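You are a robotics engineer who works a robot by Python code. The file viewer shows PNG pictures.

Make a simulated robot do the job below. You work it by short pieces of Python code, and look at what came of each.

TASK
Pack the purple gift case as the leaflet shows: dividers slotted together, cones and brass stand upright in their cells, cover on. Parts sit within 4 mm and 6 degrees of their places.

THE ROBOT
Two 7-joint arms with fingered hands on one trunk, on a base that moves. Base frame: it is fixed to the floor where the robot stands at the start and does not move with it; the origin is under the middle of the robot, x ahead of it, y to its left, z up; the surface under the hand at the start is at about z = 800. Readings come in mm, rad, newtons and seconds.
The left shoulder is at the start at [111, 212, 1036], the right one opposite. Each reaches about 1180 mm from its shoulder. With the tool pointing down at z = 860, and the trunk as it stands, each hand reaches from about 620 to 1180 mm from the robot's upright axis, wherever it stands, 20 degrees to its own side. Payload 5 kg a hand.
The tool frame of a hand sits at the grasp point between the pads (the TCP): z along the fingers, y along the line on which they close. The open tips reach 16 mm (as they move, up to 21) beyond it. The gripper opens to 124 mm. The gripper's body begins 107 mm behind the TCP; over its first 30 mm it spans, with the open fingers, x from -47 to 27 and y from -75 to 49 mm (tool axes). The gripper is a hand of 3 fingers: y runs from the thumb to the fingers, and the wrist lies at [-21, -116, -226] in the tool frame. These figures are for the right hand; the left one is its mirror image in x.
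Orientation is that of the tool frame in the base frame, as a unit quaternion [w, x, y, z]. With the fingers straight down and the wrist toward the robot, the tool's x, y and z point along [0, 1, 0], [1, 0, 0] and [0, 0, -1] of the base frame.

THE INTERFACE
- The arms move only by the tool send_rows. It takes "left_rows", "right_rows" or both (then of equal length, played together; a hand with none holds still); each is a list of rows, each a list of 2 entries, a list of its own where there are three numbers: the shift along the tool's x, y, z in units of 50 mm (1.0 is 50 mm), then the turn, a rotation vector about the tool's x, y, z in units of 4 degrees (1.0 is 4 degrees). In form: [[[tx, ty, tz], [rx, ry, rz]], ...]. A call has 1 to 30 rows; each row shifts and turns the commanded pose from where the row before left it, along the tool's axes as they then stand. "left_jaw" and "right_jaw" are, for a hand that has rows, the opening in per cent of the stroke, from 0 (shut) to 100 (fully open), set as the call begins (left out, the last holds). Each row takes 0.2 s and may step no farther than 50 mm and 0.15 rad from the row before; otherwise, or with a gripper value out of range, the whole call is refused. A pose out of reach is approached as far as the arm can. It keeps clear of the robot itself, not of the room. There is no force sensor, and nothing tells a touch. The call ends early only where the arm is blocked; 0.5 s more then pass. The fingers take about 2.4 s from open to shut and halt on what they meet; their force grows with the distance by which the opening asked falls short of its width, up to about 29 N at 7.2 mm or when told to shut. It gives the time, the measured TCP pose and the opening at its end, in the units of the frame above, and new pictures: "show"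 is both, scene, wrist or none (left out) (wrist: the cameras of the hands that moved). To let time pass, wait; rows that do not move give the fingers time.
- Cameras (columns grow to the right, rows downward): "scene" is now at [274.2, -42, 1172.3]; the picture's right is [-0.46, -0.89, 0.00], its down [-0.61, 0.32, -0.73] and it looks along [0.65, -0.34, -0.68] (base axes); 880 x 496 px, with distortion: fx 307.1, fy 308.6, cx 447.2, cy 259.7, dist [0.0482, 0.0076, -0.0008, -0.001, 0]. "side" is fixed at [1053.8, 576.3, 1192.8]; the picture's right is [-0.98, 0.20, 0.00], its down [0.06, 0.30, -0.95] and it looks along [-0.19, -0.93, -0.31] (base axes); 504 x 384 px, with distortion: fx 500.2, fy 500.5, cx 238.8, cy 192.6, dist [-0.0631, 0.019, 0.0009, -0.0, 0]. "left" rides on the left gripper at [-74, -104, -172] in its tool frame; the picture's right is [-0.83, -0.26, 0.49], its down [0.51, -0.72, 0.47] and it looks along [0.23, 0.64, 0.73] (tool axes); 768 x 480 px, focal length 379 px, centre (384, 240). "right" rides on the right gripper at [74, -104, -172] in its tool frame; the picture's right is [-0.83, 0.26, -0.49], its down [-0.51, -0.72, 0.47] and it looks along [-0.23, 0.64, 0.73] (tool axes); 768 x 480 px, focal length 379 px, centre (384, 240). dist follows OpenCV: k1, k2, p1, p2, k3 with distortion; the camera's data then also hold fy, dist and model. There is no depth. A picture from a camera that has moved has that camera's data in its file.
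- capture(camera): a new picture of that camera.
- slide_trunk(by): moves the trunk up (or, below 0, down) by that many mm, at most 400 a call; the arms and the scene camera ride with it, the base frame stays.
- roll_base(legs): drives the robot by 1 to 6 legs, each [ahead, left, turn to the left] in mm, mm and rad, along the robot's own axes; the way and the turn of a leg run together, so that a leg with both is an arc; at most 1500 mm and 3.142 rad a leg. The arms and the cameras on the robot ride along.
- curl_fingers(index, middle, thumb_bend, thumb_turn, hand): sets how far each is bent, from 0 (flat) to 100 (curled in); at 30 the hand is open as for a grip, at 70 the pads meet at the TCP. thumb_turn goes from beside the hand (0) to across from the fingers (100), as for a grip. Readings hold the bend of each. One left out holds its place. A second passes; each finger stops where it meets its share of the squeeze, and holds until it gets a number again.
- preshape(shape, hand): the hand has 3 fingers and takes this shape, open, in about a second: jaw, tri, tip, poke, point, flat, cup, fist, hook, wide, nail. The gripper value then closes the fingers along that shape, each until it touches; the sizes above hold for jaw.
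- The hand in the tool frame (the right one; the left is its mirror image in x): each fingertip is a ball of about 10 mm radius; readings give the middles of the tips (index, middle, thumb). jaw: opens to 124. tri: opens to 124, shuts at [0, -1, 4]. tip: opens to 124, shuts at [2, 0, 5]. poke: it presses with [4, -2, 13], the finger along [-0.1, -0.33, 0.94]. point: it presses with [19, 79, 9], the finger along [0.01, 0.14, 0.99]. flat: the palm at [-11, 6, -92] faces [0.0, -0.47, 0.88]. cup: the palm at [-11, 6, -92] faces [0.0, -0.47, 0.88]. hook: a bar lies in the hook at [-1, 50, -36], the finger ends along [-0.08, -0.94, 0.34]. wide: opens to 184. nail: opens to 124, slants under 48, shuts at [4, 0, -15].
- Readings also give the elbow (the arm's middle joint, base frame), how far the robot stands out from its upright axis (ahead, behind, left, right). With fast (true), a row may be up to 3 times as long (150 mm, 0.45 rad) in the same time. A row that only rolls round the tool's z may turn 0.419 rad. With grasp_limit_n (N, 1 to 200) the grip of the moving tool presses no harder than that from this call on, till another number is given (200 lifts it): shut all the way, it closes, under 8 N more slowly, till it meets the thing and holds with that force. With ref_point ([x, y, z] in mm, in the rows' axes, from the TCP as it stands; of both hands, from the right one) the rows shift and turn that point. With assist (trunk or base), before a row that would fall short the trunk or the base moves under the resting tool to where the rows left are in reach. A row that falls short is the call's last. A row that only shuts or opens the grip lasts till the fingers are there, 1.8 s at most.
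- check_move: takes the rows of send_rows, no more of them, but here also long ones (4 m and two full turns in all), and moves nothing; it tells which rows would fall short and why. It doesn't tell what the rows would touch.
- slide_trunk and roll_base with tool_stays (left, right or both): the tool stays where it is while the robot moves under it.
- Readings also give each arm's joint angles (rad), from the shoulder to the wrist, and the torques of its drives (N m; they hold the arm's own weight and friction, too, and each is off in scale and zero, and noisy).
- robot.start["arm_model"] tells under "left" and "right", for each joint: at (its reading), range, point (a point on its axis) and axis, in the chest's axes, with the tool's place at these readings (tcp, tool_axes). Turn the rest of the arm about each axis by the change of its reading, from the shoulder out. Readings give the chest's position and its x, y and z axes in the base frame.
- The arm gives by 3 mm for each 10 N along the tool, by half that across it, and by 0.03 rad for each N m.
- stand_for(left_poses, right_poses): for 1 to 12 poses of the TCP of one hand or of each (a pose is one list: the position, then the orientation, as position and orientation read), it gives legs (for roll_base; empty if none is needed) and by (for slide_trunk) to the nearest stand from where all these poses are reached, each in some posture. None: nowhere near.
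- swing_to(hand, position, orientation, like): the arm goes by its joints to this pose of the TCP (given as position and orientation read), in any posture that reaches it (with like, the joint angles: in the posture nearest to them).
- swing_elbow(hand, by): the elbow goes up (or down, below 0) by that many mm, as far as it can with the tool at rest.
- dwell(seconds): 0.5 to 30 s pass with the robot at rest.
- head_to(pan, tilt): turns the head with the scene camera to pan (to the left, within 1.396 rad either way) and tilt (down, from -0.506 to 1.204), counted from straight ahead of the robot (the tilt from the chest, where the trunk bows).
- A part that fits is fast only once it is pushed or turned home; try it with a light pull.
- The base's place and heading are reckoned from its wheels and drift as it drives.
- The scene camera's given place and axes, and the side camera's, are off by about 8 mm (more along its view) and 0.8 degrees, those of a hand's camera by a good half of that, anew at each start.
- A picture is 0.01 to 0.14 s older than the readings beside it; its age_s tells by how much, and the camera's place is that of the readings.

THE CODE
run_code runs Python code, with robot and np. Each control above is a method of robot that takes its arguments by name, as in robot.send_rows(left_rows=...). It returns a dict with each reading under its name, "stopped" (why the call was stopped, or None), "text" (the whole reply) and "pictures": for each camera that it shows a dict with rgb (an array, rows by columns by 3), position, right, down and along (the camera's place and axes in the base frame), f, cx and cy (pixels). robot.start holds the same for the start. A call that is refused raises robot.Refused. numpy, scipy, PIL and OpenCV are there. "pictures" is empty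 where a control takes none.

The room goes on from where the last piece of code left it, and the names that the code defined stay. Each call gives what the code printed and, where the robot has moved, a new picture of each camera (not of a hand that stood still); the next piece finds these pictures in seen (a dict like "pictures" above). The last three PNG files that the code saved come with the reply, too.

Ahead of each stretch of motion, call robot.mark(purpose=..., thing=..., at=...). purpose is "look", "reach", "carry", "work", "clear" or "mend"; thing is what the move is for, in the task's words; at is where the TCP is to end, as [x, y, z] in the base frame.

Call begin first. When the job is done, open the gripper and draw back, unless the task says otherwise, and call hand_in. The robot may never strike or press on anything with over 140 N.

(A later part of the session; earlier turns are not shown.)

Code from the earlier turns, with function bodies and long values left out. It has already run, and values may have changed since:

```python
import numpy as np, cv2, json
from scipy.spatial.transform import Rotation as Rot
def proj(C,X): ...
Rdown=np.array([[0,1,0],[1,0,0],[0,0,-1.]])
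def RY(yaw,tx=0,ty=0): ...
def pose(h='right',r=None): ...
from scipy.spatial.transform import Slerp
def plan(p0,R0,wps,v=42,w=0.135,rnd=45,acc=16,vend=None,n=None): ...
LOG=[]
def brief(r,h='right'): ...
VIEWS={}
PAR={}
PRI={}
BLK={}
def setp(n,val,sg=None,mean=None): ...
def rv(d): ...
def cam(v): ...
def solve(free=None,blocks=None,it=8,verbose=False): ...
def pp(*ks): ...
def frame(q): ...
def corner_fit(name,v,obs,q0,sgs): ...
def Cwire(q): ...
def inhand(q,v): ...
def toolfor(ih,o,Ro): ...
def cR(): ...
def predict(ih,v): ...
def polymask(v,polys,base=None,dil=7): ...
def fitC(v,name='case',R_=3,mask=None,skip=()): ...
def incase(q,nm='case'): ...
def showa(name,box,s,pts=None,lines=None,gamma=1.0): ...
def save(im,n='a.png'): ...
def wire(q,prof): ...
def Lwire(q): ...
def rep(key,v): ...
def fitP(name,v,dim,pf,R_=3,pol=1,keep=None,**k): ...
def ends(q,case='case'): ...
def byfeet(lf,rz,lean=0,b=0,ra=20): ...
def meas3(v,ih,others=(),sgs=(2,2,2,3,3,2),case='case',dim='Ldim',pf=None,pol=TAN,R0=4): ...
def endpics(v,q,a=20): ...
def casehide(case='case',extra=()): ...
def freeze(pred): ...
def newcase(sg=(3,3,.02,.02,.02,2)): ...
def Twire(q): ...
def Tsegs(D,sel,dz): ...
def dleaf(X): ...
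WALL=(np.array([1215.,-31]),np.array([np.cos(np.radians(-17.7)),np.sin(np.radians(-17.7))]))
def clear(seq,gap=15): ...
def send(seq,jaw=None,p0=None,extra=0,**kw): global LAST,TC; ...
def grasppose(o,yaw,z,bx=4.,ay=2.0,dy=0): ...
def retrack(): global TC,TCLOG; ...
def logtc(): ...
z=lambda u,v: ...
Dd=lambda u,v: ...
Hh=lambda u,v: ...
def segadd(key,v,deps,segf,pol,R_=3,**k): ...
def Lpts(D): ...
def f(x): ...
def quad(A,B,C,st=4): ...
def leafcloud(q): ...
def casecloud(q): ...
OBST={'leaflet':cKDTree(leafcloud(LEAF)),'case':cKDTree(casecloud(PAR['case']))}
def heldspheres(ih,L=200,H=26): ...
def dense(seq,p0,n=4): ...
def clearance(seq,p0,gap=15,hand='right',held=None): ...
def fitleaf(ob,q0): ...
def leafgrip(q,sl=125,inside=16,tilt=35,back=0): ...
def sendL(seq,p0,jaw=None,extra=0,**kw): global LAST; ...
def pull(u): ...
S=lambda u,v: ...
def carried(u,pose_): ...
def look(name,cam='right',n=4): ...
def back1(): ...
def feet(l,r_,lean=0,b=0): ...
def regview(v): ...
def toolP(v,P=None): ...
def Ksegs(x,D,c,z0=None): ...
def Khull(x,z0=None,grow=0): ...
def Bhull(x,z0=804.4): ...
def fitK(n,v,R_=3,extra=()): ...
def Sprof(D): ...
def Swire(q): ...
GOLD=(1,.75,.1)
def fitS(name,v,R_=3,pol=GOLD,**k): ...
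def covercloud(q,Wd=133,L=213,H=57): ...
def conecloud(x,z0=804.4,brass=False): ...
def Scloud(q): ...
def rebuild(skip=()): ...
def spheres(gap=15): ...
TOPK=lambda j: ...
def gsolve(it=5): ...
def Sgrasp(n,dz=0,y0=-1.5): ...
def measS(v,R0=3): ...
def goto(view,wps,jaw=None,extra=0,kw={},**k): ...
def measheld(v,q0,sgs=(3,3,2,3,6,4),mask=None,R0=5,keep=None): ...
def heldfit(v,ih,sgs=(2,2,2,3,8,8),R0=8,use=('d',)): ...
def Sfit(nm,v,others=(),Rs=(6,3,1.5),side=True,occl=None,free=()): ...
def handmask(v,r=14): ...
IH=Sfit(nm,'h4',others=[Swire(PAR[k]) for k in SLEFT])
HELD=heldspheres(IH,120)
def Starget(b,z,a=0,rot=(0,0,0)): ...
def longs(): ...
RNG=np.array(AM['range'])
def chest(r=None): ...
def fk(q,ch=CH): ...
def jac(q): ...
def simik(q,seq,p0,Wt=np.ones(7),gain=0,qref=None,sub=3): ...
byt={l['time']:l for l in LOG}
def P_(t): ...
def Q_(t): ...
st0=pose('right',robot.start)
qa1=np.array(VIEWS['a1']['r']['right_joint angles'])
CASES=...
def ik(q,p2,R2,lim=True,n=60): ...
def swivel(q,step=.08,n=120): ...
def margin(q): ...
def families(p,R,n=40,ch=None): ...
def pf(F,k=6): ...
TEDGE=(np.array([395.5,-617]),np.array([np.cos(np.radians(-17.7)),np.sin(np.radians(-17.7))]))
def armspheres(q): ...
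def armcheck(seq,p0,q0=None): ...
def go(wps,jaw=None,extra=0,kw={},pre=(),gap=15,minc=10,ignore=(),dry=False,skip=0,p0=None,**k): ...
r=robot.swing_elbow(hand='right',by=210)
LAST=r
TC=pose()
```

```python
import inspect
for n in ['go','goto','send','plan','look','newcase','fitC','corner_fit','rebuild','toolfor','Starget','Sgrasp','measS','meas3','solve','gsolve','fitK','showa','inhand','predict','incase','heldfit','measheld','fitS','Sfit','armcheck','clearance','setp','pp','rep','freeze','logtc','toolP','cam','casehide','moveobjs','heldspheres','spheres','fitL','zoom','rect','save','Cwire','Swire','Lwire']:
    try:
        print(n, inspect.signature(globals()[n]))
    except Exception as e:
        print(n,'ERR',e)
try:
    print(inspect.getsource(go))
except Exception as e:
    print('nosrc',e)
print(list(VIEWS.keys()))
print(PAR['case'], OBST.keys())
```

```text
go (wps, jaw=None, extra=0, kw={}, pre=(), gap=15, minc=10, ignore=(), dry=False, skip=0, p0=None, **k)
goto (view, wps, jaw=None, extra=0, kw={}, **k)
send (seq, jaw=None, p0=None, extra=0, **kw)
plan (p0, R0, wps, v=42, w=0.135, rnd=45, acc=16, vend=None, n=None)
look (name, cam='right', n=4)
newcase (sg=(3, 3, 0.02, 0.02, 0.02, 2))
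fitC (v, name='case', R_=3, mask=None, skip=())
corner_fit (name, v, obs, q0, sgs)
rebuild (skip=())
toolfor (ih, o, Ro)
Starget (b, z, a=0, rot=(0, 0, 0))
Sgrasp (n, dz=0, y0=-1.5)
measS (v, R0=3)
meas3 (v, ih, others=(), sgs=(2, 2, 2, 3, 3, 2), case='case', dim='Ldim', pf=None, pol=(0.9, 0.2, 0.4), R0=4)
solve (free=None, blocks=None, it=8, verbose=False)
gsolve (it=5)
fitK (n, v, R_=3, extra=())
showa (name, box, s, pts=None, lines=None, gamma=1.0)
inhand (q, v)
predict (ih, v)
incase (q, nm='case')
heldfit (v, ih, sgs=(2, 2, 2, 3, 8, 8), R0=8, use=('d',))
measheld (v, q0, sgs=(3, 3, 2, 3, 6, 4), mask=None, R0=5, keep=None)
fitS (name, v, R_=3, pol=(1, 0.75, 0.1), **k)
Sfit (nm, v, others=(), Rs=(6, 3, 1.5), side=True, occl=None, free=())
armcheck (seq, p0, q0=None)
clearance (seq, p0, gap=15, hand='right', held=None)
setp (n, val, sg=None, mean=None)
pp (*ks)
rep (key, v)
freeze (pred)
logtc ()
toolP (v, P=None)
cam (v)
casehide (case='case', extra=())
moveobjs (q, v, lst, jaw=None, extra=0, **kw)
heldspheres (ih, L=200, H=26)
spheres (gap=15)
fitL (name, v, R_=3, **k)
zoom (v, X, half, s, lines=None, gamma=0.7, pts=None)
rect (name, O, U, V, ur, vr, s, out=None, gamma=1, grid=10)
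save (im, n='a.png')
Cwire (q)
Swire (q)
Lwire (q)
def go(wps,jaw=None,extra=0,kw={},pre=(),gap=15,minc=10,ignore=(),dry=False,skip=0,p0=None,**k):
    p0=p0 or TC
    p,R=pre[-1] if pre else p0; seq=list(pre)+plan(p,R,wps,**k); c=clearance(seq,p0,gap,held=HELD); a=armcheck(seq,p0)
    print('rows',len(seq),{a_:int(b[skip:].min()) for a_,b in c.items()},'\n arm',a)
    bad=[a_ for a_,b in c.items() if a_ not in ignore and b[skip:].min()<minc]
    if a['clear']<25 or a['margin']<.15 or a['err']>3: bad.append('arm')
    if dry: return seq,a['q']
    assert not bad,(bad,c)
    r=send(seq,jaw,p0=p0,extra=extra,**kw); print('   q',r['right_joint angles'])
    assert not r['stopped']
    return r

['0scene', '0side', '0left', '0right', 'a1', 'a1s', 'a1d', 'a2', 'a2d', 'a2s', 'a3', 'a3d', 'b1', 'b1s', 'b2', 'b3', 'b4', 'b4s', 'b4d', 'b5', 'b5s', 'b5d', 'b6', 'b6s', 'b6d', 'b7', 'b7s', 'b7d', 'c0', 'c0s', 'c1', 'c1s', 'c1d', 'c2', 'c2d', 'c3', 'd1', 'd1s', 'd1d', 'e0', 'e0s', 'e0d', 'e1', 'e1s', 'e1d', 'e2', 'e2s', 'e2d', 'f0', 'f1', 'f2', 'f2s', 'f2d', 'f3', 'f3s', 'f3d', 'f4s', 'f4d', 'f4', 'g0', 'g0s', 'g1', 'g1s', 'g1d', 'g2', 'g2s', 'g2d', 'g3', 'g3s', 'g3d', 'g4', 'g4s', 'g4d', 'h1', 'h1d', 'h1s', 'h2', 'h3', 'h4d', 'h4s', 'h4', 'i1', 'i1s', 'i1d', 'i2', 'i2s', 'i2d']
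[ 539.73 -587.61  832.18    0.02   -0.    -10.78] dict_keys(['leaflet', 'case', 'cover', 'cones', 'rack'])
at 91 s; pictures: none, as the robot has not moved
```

```python
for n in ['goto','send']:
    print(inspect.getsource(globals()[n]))
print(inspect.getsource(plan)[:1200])
newcase((15,15,.02,.02,.02,6))
obs=[((63,103,0),(552.5,195.5)),((63,-103,0),(646.5,188)),((-63,-103,0),(685,221)),((-63,103,0),(577,229.5))]
q,res=corner_fit('case','i2s',obs,[570,-555,832.3,0,0,-23],[30,30,.1,.01,.01,20]); print(q,res)
setp('case',q,(8,8,.02,.02,.02,4))
im=showa('i2s',(520,160,720,270),5,lines=Cwire(PAR['case'])+longs()); save(im,'a.png')
im=showa('i2d',(0,0,504,384),2,lines=Cwire(PAR['case'])); save(im,'b.png')
```

```text
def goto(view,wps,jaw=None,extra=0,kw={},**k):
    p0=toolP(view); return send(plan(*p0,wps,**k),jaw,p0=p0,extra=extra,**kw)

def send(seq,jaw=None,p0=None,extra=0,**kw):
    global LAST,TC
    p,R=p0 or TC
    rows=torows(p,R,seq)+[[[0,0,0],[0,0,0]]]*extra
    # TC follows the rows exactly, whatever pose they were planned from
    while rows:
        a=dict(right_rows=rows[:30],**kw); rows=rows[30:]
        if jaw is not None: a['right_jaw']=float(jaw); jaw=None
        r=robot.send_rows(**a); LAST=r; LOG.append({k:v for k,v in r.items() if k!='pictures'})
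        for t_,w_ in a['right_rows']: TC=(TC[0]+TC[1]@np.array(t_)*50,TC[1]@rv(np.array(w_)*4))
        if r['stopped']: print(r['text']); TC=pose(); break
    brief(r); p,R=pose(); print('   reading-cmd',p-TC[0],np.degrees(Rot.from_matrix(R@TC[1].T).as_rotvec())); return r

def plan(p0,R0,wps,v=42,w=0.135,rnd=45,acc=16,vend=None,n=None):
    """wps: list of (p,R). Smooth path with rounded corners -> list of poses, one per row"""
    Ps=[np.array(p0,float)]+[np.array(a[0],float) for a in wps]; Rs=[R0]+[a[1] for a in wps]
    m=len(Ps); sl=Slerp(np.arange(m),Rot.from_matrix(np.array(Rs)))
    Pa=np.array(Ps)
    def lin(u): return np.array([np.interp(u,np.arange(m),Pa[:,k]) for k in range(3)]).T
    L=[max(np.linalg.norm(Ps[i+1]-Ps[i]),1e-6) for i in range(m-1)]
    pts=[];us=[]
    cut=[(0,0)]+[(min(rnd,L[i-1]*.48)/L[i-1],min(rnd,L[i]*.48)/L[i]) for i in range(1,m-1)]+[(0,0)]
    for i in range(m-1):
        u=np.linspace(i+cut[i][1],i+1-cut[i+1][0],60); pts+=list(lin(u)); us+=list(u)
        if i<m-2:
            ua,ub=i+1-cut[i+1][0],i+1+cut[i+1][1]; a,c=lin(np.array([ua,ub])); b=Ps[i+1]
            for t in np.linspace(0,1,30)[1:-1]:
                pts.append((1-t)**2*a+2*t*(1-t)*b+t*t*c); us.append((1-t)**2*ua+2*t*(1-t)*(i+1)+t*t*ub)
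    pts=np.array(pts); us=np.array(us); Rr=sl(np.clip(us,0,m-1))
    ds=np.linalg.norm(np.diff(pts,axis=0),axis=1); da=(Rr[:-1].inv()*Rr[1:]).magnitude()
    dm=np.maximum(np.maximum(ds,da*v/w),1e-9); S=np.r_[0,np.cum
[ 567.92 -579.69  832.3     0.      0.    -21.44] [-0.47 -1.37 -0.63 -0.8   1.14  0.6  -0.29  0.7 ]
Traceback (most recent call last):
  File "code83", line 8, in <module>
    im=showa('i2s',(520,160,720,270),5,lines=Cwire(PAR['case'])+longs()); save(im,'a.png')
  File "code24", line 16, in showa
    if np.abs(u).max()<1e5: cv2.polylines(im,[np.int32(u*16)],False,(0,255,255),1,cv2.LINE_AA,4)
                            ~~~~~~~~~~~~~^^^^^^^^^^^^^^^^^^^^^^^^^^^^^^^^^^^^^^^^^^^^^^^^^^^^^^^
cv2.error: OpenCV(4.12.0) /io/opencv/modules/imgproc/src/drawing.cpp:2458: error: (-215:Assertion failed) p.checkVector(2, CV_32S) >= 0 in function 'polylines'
at 91 s; pictures: none, as the robot has not moved
```

```python
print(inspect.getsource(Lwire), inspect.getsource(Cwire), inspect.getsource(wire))
for R_ in (3,2,1.5):
    for u in ('i2s','i2d'): fitC(u,R_=R_,skip=(2,3,8,9,1,6),mask=handmask(u))
    solve(free=['case'])
pp('case'); rep('case','i2s'); rep('case','i2d')
ln=Cwire(PAR['case'])+[w for l in longs() for w in l]
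im=showa('i2s',(520,160,720,270),5,lines=ln); save(im,'a.png')
im=showa('i2d',(0,0,504,384),2,lines=Cwire(PAR['case'])); save(im,'b.png')
```

```text
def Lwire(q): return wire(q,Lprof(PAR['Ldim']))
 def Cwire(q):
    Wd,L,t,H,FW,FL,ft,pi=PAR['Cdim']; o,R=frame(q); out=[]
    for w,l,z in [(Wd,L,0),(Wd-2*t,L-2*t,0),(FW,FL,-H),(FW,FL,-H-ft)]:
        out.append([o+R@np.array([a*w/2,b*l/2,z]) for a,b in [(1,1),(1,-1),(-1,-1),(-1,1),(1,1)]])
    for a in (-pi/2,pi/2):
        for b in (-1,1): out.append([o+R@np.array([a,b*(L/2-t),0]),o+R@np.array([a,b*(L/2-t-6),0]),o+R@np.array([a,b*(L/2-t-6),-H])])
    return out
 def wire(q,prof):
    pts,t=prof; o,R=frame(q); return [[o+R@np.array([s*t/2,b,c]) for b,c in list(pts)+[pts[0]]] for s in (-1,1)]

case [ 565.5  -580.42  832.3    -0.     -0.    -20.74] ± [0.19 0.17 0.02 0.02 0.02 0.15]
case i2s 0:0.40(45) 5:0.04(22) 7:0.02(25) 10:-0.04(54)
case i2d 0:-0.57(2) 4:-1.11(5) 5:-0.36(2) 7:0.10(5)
at 91 s; pictures: a.png, b.png
```

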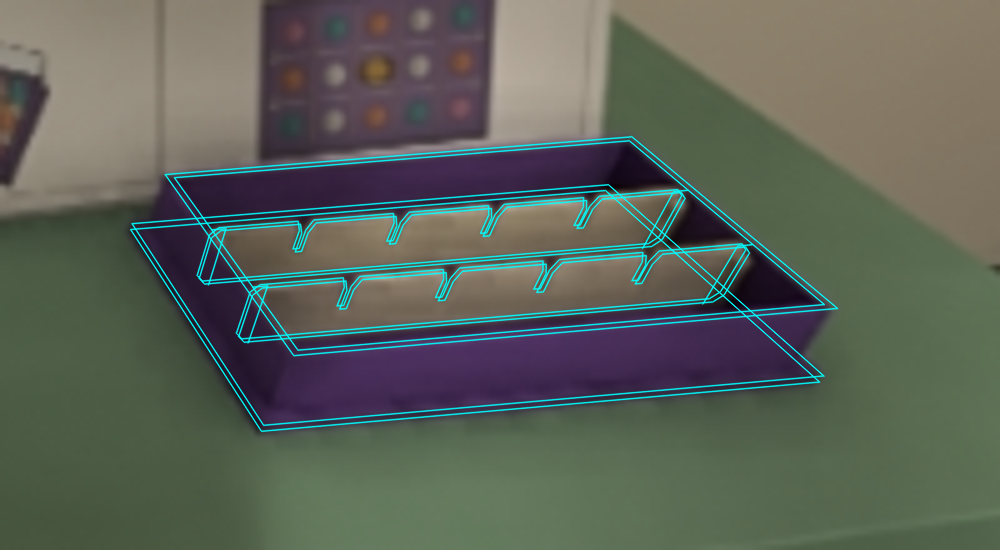

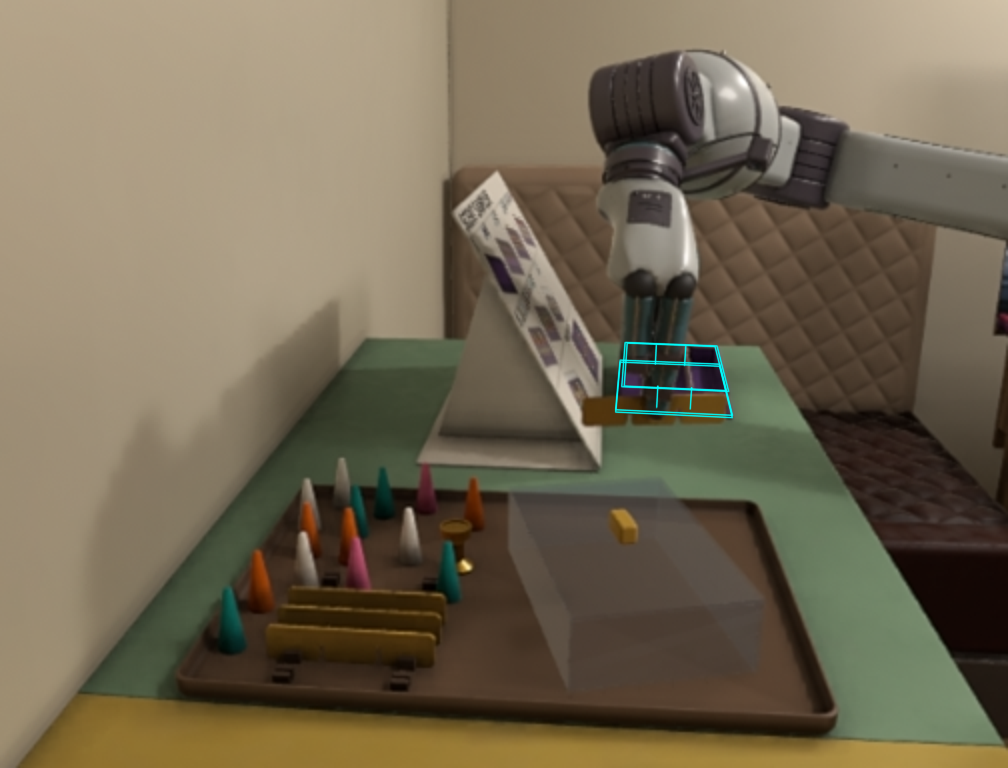

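```python
rebuild()
tp=toolfor(IH,*Starget(60,33)); print(tp[0],Rot.from_matrix(tp[1]@Rdown.T).as_euler('xyz',degrees=True))
Rm=Slerp([0,1],Rot.from_matrix([TC[1],tp[1]]))(.5).as_matrix()
wps=[(np.array([610,-310,930.]),Rm),(tp[0]+[0,0,25],tp[1]),tp]
seq,qq=go(wps,dry=True); print(qq)
```

```text
[ 588.46 -524.59  863.3 ] [ 0.43 -5.58 54.83]
rows 14 {'leaflet': 40, 'case': 6, 'cover': 57, 'cones': 118, 'rack': 180, 'wall': 312} 
 arm {'near': 'leaflet', 'clear': 150, 'margin': 0.42, 'err': 0.0, 'dq': 0.09, 'elbow_z': 1033, 'q': array([ 2.36,  1.69, -1.58,  1.86,  2.14, -1.16, -0.87])}
[ 2.36  1.69 -1.58  1.86  2.14 -1.16 -0.87]
at 91 s; pictures: none, as the robot has not moved
```

```python
tp=toolfor(IH,*Starget(60,34))
robot.mark(purpose='carry',thing='short divider',at=[float(x) for x in toolfor(IH,*Starget(60,0))[0]])
wps=[(np.array([610,-310,930.]),Rm),(tp[0]+[0,0,25],tp[1]),tp]
r=go(wps,minc=5); logtc()
look('j1'); look('j1s','scene',8); look('j1d','side',8); VIEWS['j1s']['with']='j1'; VIEWS['j1d']['with']='j1'
q=predict(IH,'j1'); print(incase(q))
ln=Cwire(PAR['case'])+[w for l in longs() for w in l]+Swire(q)
save(showa('j1',(130,60,640,400),2.5,lines=ln,gamma=.7),'a.png')
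save(showa('j1',(130,60,640,400),2.5,gamma=.7),'b.png')
```

```text
rows 14 {'leaflet': 41, 'case': 7, 'cover': 57, 'cones': 118, 'rack': 180, 'wall': 312} 
 arm {'near': 'leaflet', 'clear': 150, 'margin': 0.42, 'err': 0.0, 'dq': 0.09, 'elbow_z': 1033, 'q': array([ 2.36,  1.69, -1.58,  1.86,  2.14, -1.16, -0.87])}
t 94.0 stop None p [ 588.  -525.3  864.3] rpy [ 0.39 -5.41 54.92] gap 0.0 tips [[5.4, 6.9, 5.4], [-13.1, -2.8, -71.1], [0.6, -8.7, 2.5]] elbow [87.4, -691.2, 1034.9]
   reading-cmd [-0.46 -0.71 -0.  ] [-0.16  0.06  0.09]
   q [2.309, 1.691, -1.531, 1.864, 2.145, -1.161, -0.874]
[-0.06 59.16 34.86 -0.13  0.2  90.14]
at 94 s; pictures: scene, right, side, a.png, b.png
```

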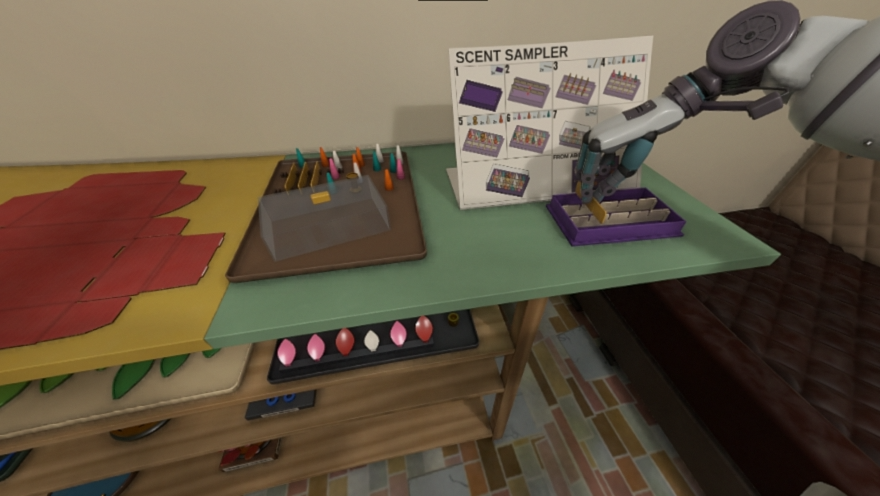

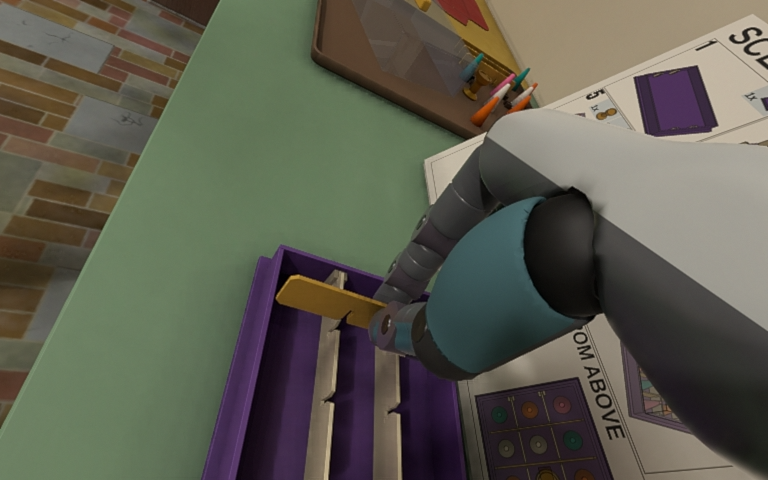

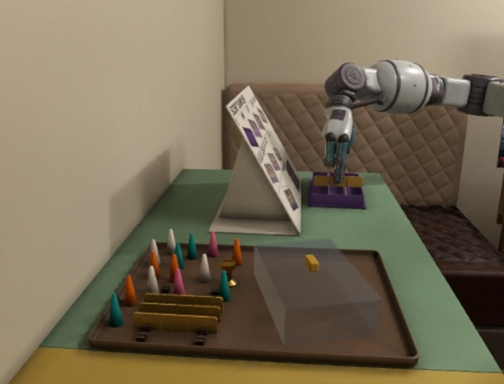

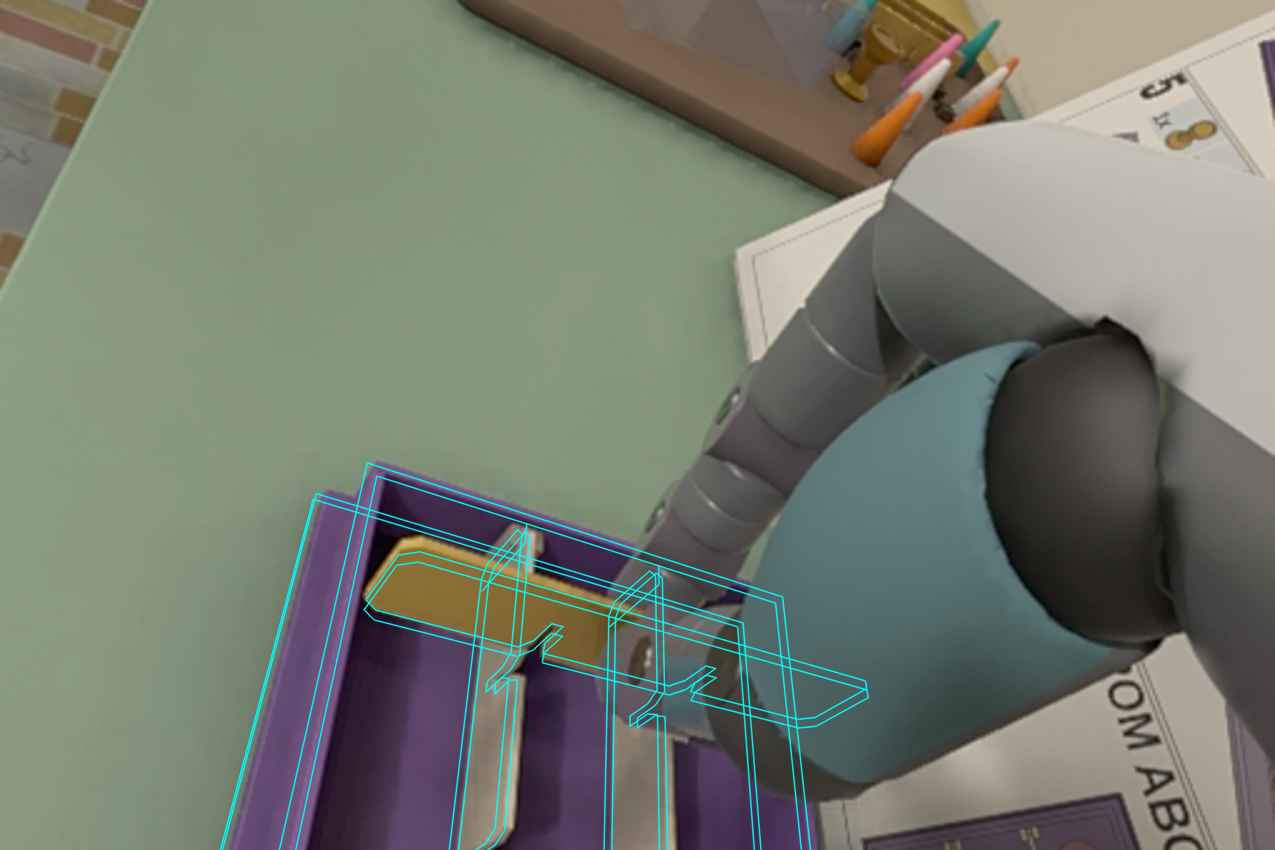

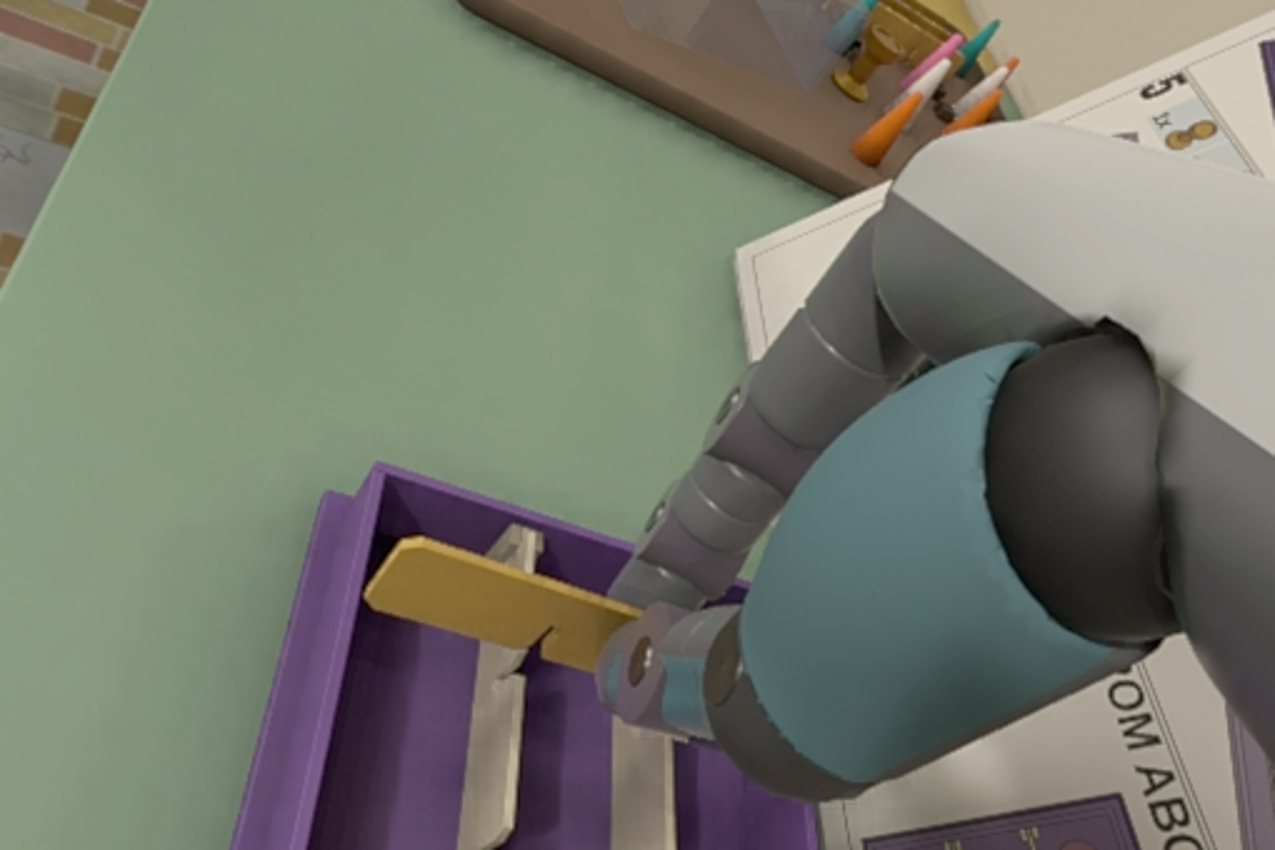

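```python
print(PAR['Ldim'],PAR['Sdim'],PAR['Cdim'],[k for k in PAR if k.startswith('L')])
def look3(v):
    look(v); look(v+'s','scene',8); look(v+'d','side',8); VIEWS[v+'s']['with']=v; VIEWS[v+'d']['with']=v; regview(v+'s'); regview(v+'d')
    PRI['v:'+v+'d']=(np.zeros(6),np.array([1.,1,1,.001,.001,.001]))
regview('j1s'); regview('j1d'); PRI['v:j1d']=(np.zeros(6),np.array([1.,1,1,.001,.001,.001]))
v='j1'; nm='hj1'; q=predict(IH,v); q[5]+=3; setp(nm,q,(2,2,2,3,5,5))
setp('case',PAR['case'],(4,4,.02,.02,.02,2))
for R_ in (6,3,1.5):
    ws=[Swire(PAR[nm])]
    fitC(v,R_=R_,mask=polymask(v,ws))
    fitC(v+'s',R_=2,skip=(2,3,8,9,1,6),mask=polymask(v+'s',ws,base=handmask(v+'s'),dil=3))
    fitC(v+'d',R_=2,skip=(2,3,8,9,1,6),mask=polymask(v+'d',ws,base=handmask(v+'d'),dil=3))
    fitS(nm,v,R_,occl=casehide())
    if R_<5:
        for u in (v+'s',v+'d'): fitS(nm,u,1.5,occl=casehide(),mask=handmask(u),minc=8)
    solve(free=[nm,'case','v:'+v,'v:'+v+'s','v:'+v+'d'])
pp('case','v:'+v,nm)
for u in (v,v+'s',v+'d'): rep('case',u); rep(nm,u)
print(incase(PAR[nm])); ih=inhand(PAR[nm],v); print(ih[0],np.degrees(Rot.from_matrix(Rdown@ih[1]).as_rotvec()))
ln=Cwire(PAR['case'])+[w for l in longs() for w in l]+Swire(PAR[nm])
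save(showa('j1',(230,220,490,480),4,lines=ln,gamma=.7),'a.png')
save(np.vstack([showa('j1s',(540,160,700,255),6,lines=Swire(PAR[nm]),gamma=.7),showa('j1d',(297,160,377,212),12,lines=Swire(PAR[nm]),gamma=.7)]),'b.png')
```

```text
[199.12  25.94   2.19  40.     2.69   6.53  13.42   3.09   4.61] [118.31  26.     2.32  40.     2.7    6.2   13.4    3.14   4.5 ] [125.77 205.66   2.89  27.52 137.62 217.58   2.96  40.  ] ['Ldim', 'L2', 'L1', 'L1n']
case [ 565.7  -580.39  832.31    0.     -0.01  -20.84] ± [0.18 0.17 0.02 0.02 0.02 0.08]
v:j1 [-1.42 -0.31 -1.03  0.02  0.11 -0.08] ± [0.2  0.25 0.15 0.11 0.08 0.09]
hj1 [ 582.05 -525.78  872.28   -2.36    2.47   69.03] ± [0.22 0.25 0.24 0.32 0.23 0.21]
case j1 0:0.19(47) 1:-0.04(46) 2:0.18(47) 3:-0.10(44) 6:0.11(174) 8:0.08(150) 10:-0.02(163)
hj1 j1 1:0.04(26) 2:-0.22(1) 3:0.16(14) 5:0.35(4) 6:0.22(3) 11:-0.21(10)
case j1s 0:0.05(18) 5:-0.01(22) 7:-0.02(25) 10:0.21(54)
hj1 j1s 1:0.21(4) 3:-0.21(4) 5:-0.49(2)
case j1d 0:-0.15(8) 4:0.05(12) 5:-0.06(27) 7:-0.07(5)
hj1 j1d 1:-2.06(1) 3:-0.27(1) 19:-0.18(3)
[-4.15 56.86 39.97 -3.8   0.1  89.85]
[ 3.8  -1.99 -8.33] [-2.53  7.52 14.23]
at 94 s; pictures: a.png, b.png
```

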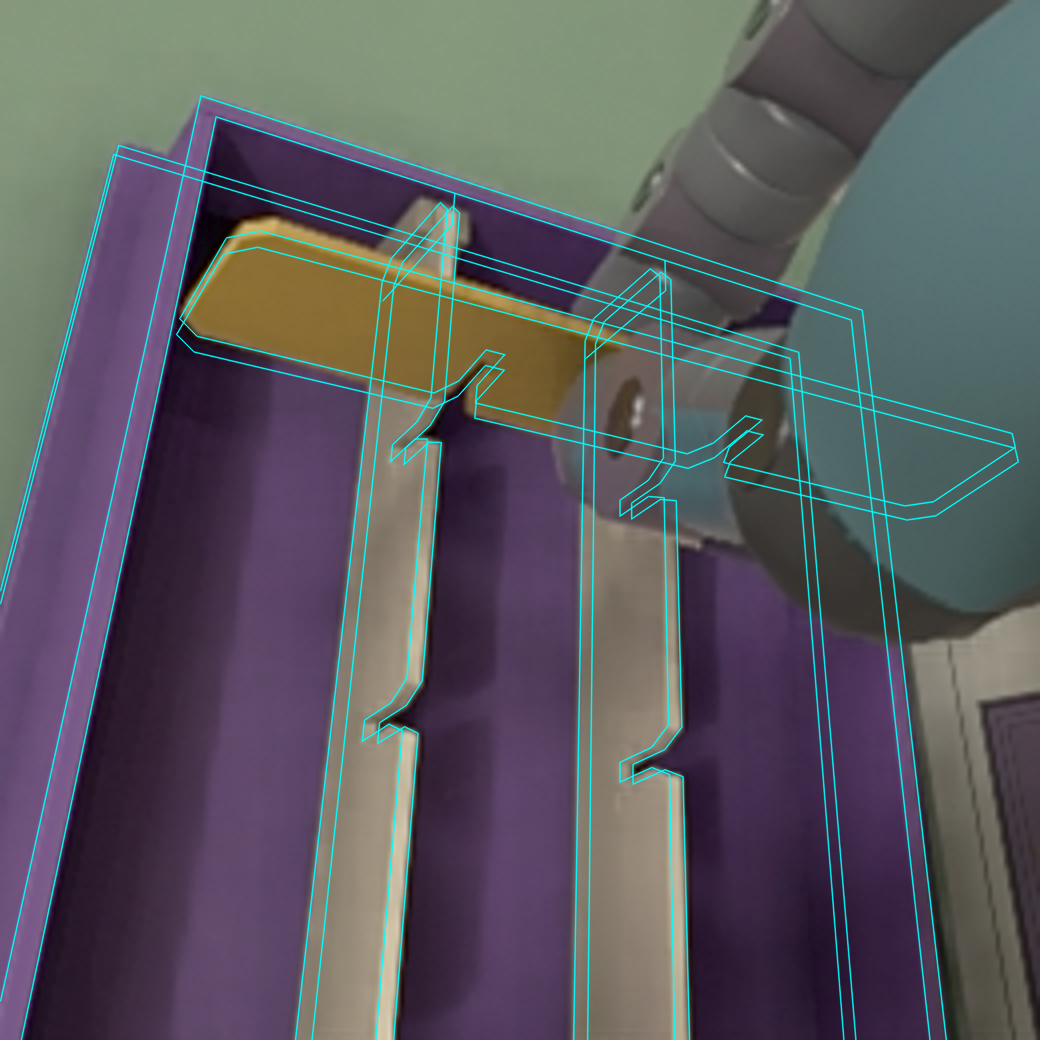

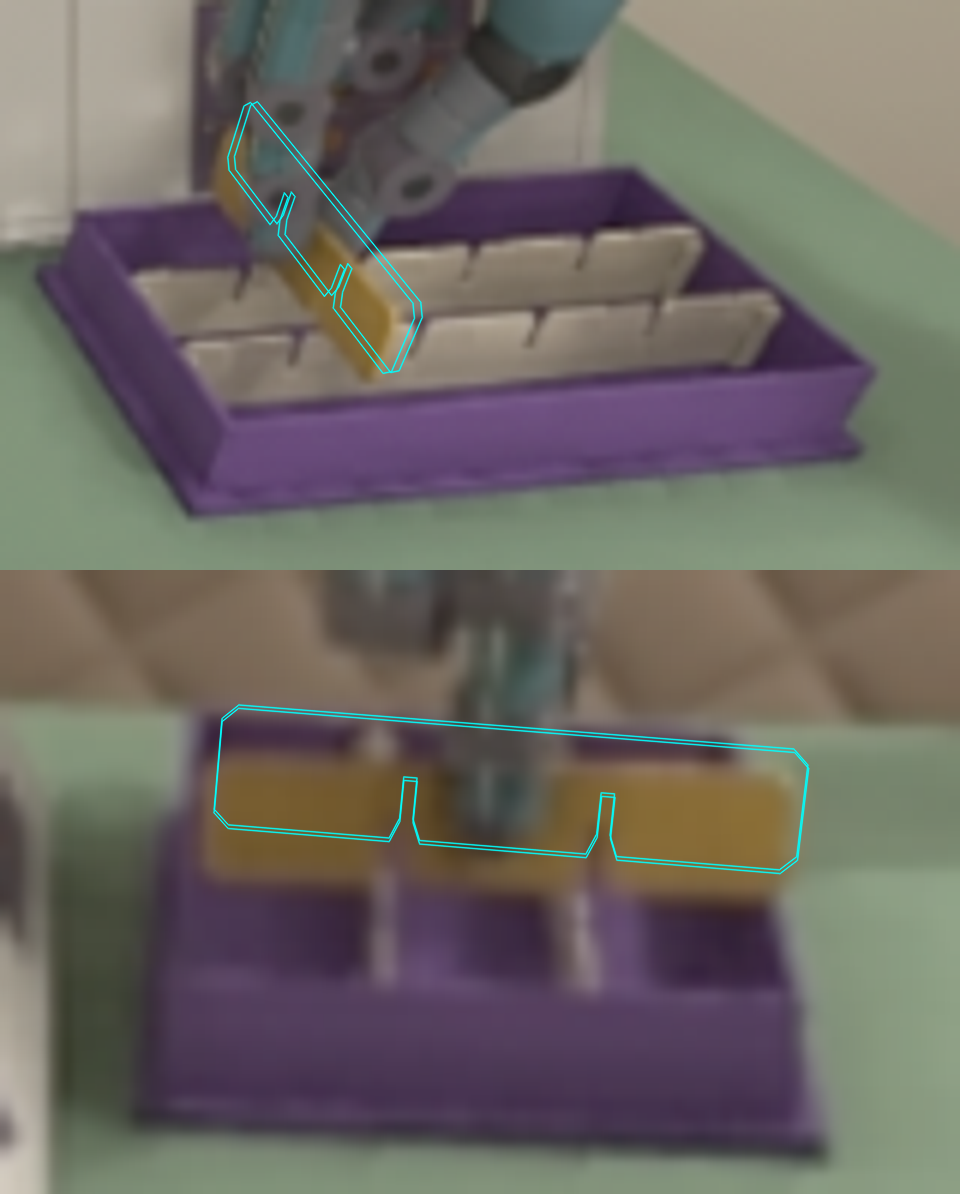

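```python
CHR=(1,.25,-1.25)
def fitheld(v,ih,sgs=(1.5,1.5,1,2,5,5),others=(),R0=8,dq=0,casefree=True):
    nm='h'+v; setp(nm,predict(ih,v)+dq,sgs)
    for k in [k for k in BLK if k[0]==nm]: BLK.pop(k)
    for R_,pol in ((R0,CHR),(3,CHR),(1.5,GOLD),(1.2,GOLD)):
        ws=[Swire(PAR[nm])]+list(others)
        fitC(v,R_=min(R_,4),mask=polymask(v,ws))
        for u in (v+'s',v+'d'): fitC(u,R_=min(R_,2),skip=(2,3,8,9,1,6),mask=polymask(u,ws,base=handmask(u),dil=3))
        fitS(nm,v,R_,pol=pol,occl=casehide(),mask=polymask(v,others,dil=3))
        for u in (v+'s',v+'d'): fitS(nm,u,min(R_,2.5),pol=CHR,occl=casehide(),mask=polymask(u,others,base=handmask(u),dil=1),minc=6)
        solve(free=[nm,'v:'+v,'v:'+v+'s','v:'+v+'d']+['case']*casefree)
    pp('case','v:'+v,nm)
    for u in (v,v+'s',v+'d'): rep('case',u); rep(nm,u)
    print('in case',incase(PAR[nm])); ih=inhand(PAR[nm],v); print('in hand',ih[0],np.degrees(Rot.from_matrix(Rdown@ih[1]).as_rotvec()))
    return ih
def showheld(v,lines=True):
    nm='h'+v; X=PAR[nm][:3]-[0,0,13]
    ln=Swire(PAR[nm]) if lines else []
    def box(u,w,h): c=proj(cam(u),X); return (int(c[0]-w/2),int(c[1]-h/2),int(c[0]-w/2)+w,int(c[1]-h/2)+h)
    a=showa(v,(250,250,430,370),6,lines=ln+([w for l in longs() for w in l] if lines else []),gamma=.7)
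    b=showa(v+'s',box(v+'s',60,50),9,lines=ln,gamma=.7); c=showa(v+'d',box(v+'d',60,50),9,lines=ln,gamma=.7)
    return np.vstack([a,np.hstack([b,c])])
ih=fitheld('j1',IH); save(showheld('j1'),'a.png')
```

```text
case [ 565.65 -580.43  832.31    0.     -0.01  -20.76] ± [0.18 0.16 0.02 0.02 0.02 0.08]
v:j1 [-1.61 -0.42 -0.98  0.06  0.11  0.02] ± [0.2  0.24 0.14 0.11 0.08 0.09]
hj1 [ 585.23 -523.8   865.73    0.98    2.6    67.83] ± [0.2  0.22 0.14 0.16 0.18 0.14]
case j1 0:0.15(47) 1:-0.09(46) 2:0.17(48) 3:-0.07(44) 6:0.11(174) 8:0.08(155) 10:0.01(163)
hj1 j1 1:-0.03(47) 2:0.01(3) 3:0.04(14) 4:0.17(1) 5:-0.08(29) 6:0.42(1) 10:-0.16(1) 11:-0.08(11)
case j1s 0:0.15(18) 5:0.09(22) 7:-0.05(25) 10:0.09(54)
hj1 j1s 1:-0.26(4) 3:0.01(4) 5:-0.23(6) 11:-0.39(2)
case j1d 0:-0.13(4) 4:0.02(12) 5:-0.12(27) 7:0.00(14)
hj1 j1d 1:-0.41(18) 3:-0.57(3) 5:-0.08(6) 11:0.02(7) 17:-0.20(6) 19:-0.12(3)
in case [-1.76 59.89 33.42 -1.23  2.83 88.57]
in hand [ 2.18  1.03 -1.43] [ 0.74  8.09 12.79]
at 94 s; pictures: a.png
```

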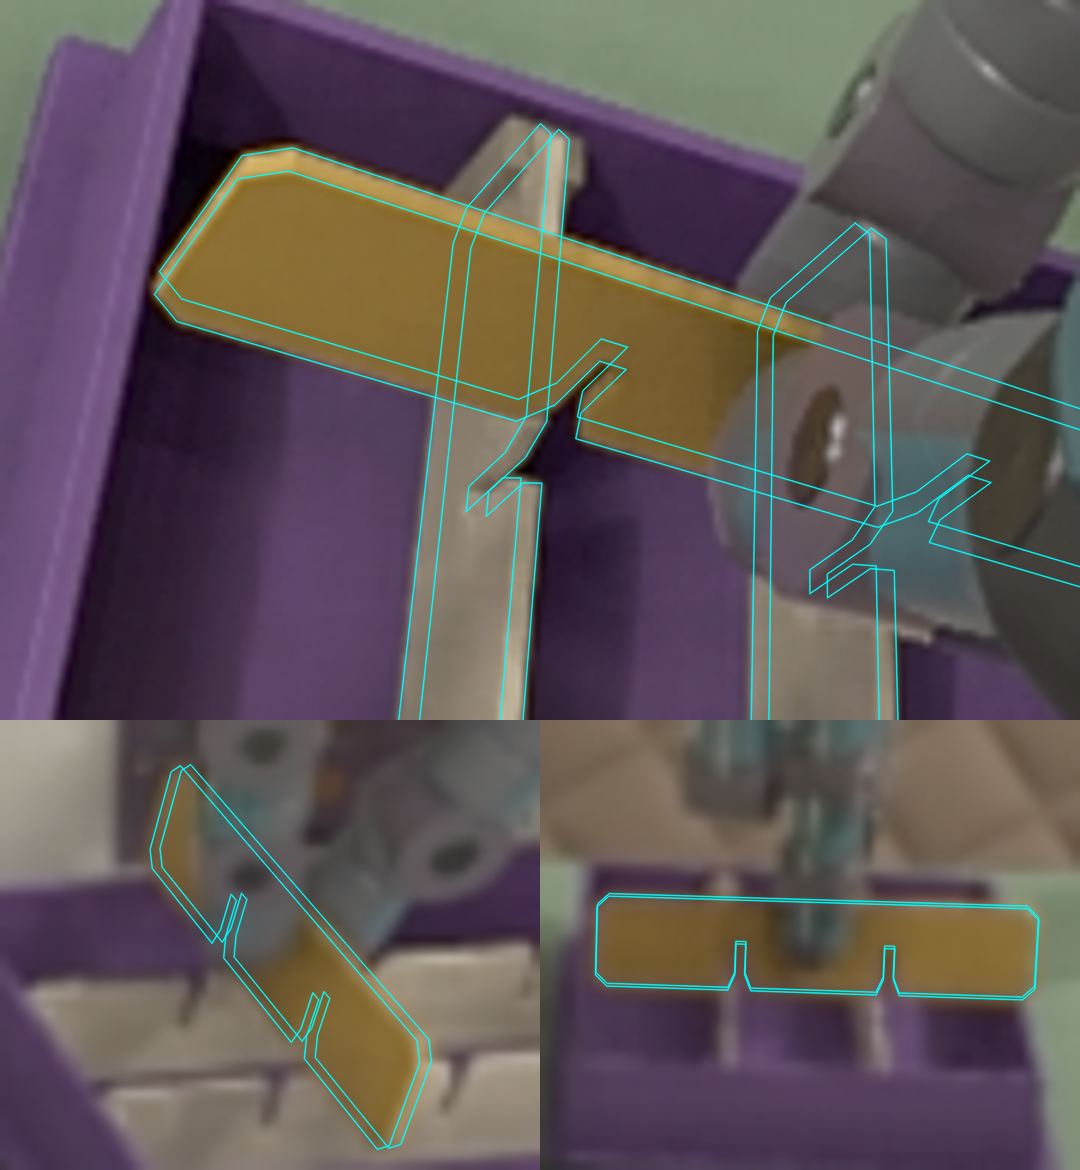

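```python
def srel(q):
    o,R=frame(PAR['case']); o2,R2=frame(q); return np.r_[R.T@(o2-o),np.degrees(Rot.from_matrix(R.T@R2@rv([0,0,-90])).as_rotvec())]
print(srel(PAR['hj1']))
IH=ih
p0=toolP('j1')
seq=[toolfor(ih,*Starget(60,z)) for z in (30,27.5,23,17)]
r=send(seq,p0=p0)
look3('j2'); ih=fitheld('j2',IH,R0=4); print(srel(PAR['hj2'])); save(showheld('j2'),'a.png')
```

```text
[-1.76 59.89 33.42 -2.59  1.02 -1.41]
t 95.2 stop None p [ 590.  -524.9  847.1] rpy [ 0.24 -8.31 56.31] gap 0.0 tips [[5.4, 6.9, 5.4], [-13.1, -2.8, -71.1], [0.6, -8.7, 2.5]] elbow [81.5, -688.9, 1033.2]
   reading-cmd [-0.1   0.51 -0.94] [0.14 0.16 0.04]
case [ 565.66 -580.42  832.31    0.01   -0.01  -20.74] ± [0.04 0.05 0.02 0.02 0.02 0.03]
v:j2 [-0.89 -1.74 -0.39 -0.02  0.05 -0.08] ± [0.1  0.2  0.13 0.11 0.08 0.05]
hj2 [ 586.66 -522.78  849.71    0.2    -0.35   69.02] ± [0.1  0.15 0.14 0.16 0.18 0.13]
case j2 0:0.07(51) 1:-0.00(44) 2:0.10(49) 3:-0.07(42) 6:0.11(189) 8:0.05(165) 10:-0.10(187)
hj2 j2 1:-0.01(48) 2:0.13(3) 3:-0.03(4) 5:0.02(33) 11:-0.04(11)
case j2s 0:0.21(14) 5:0.00(23) 7:-0.03(25) 10:0.08(54)
hj2 j2s 1:-0.13(5) 3:0.12(3) 5:-0.10(4) 17:-0.10(1) 19:-0.12(1)
case j2d 0:-0.20(3) 4:0.05(12) 5:-0.13(27) 7:-0.14(10)
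hj2 j2d 1:-0.51(19) 5:-0.19(6) 11:-0.28(7) 17:-0.14(6)
in case [-0.77 61.34 17.4   0.43 -0.1  89.76]
in hand [ 2.15  0.94 -1.61] [ 0.86  7.9  12.7 ]
[-0.77 61.34 17.4   0.34  0.21 -0.24]
at 95 s; pictures: scene, right, side, a.png
```

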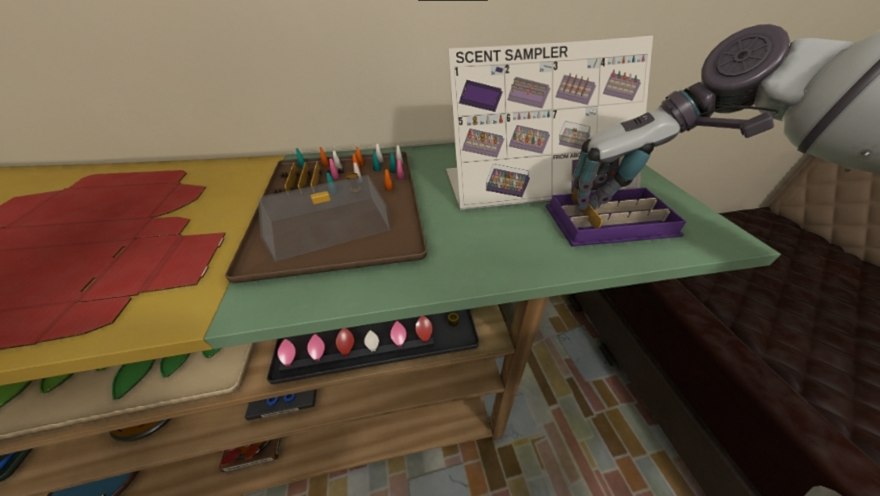

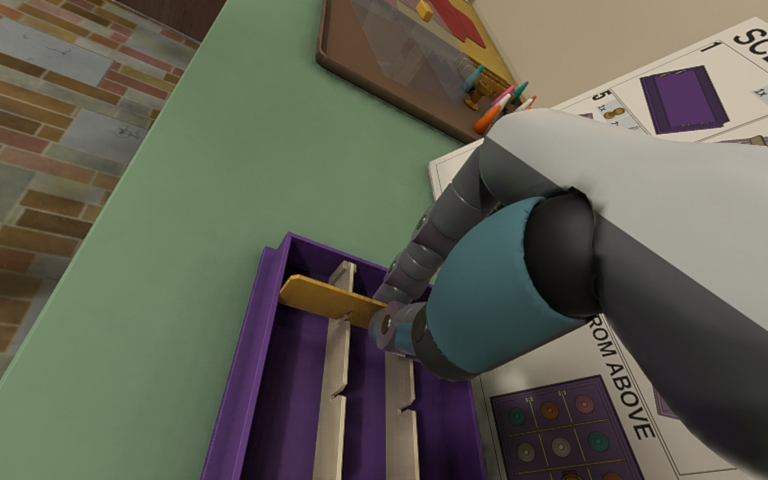

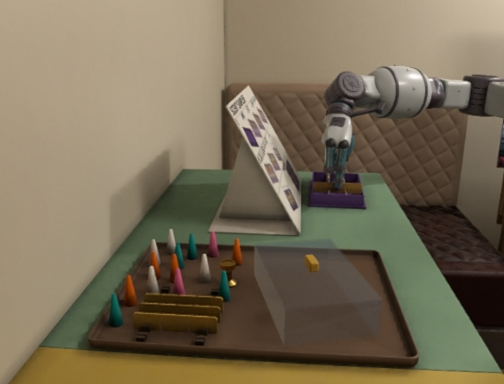

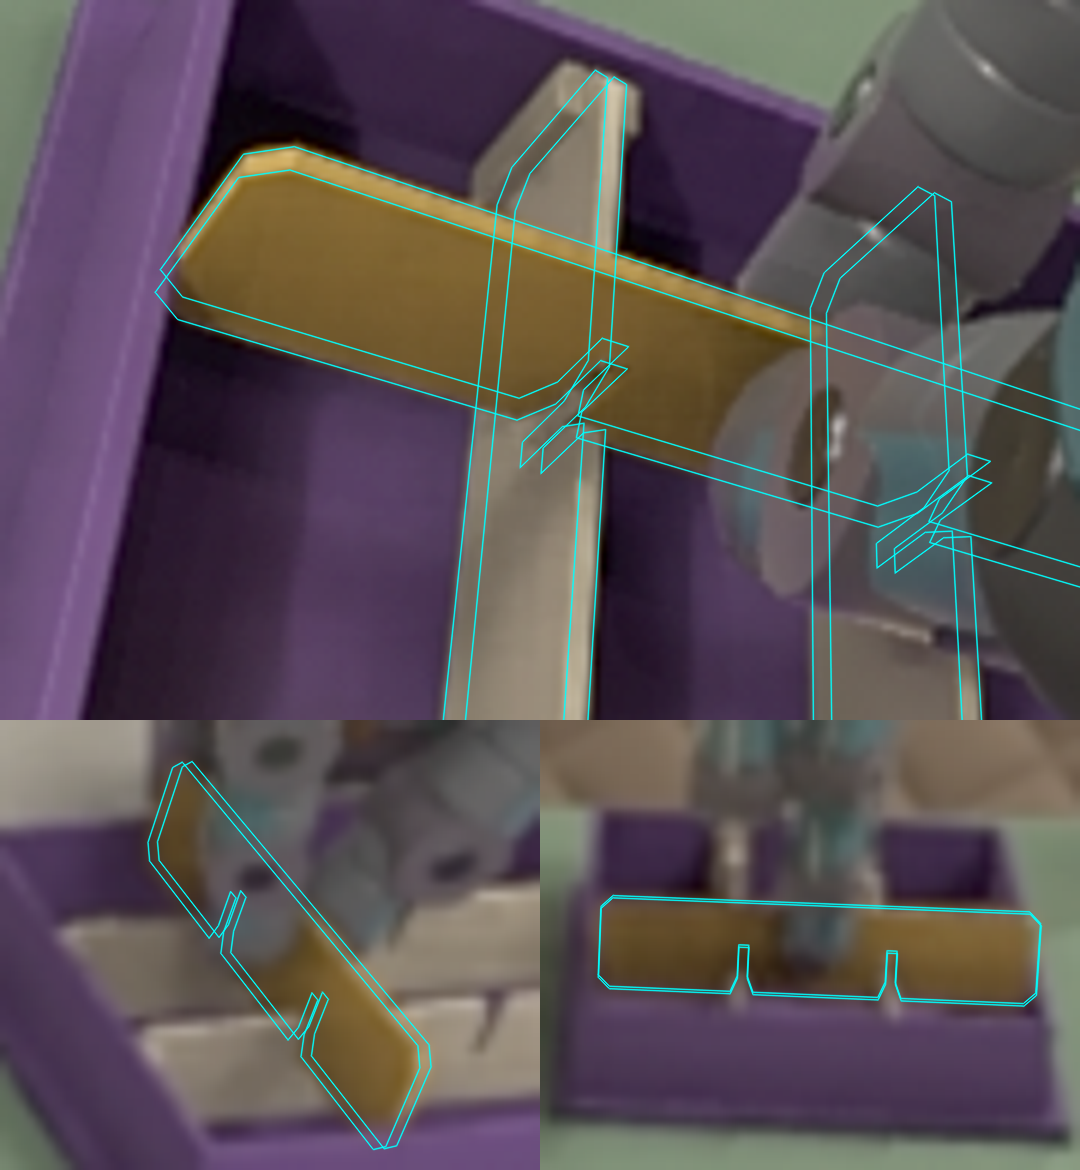

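```python
IH=ih
robot.mark(purpose='work',thing='short divider',at=[float(x) for x in toolfor(IH,*Starget(60,0))[0]])
seq=[toolfor(ih,*Starget(60,z,a=-.1)) for z in (14.5,11,7,3,0.2)]
r=send(seq,p0=toolP('j2'))
look3('j3'); newcase((1.5,1.5,.02,.02,.02,1)); ih=fitheld('j3',IH,R0=4); print(srel(PAR['hj3'])); save(showheld('j3'),'a.png')
```

```text
t 96.6 stop None p [ 589.3 -525.5  830.3] rpy [-0.38 -7.9  56.46] gap 0.0 tips [[5.4, 6.9, 5.4], [-13.1, -2.8, -71.1], [1.8, -9.3, 2.8]] elbow [83.8, -692.9, 1033.2]
   reading-cmd [-1.04  1.43 -0.56] [-0.15 -0.05 -0.13]
case [ 566.42 -580.1   832.31    0.01   -0.01  -20.79] ± [0.45 0.47 0.02 0.02 0.02 0.11]
v:j3 [-1.32  0.41  0.31  0.03  0.02  0.02] ± [0.44 0.45 0.14 0.11 0.08 0.11]
hj3 [ 588.13 -524.    831.75    0.47   -0.26   69.5 ] ± [0.47 0.47 0.2  0.24 0.2  0.22]
case j3 0:0.06(55) 1:-0.08(44) 2:-0.01(54) 3:-0.05(42) 6:0.11(121) 8:0.07(102) 10:-0.06(176)
hj3 j3 1:0.02(49) 2:0.04(2) 5:-0.01(32) 6:-0.06(2)
case j3s 0:0.18(13) 5:0.02(22) 7:-0.05(25) 10:0.08(54)
hj3 j3s 1:0.25(4)
case j3d 0:-0.08(3) 4:0.02(12) 5:-0.23(27) 7:-0.06(8)
hj3 j3d 1:-0.14(15)
in case [ 0.38 60.16 -0.57  0.57  0.19 90.29]
in hand [ 2.42  1.29 -0.65] [ 1.58  7.64 13.07]
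[ 0.38 60.16 -0.57  0.24  0.48  0.29]
at 97 s; pictures: scene, right, side, a.png
```

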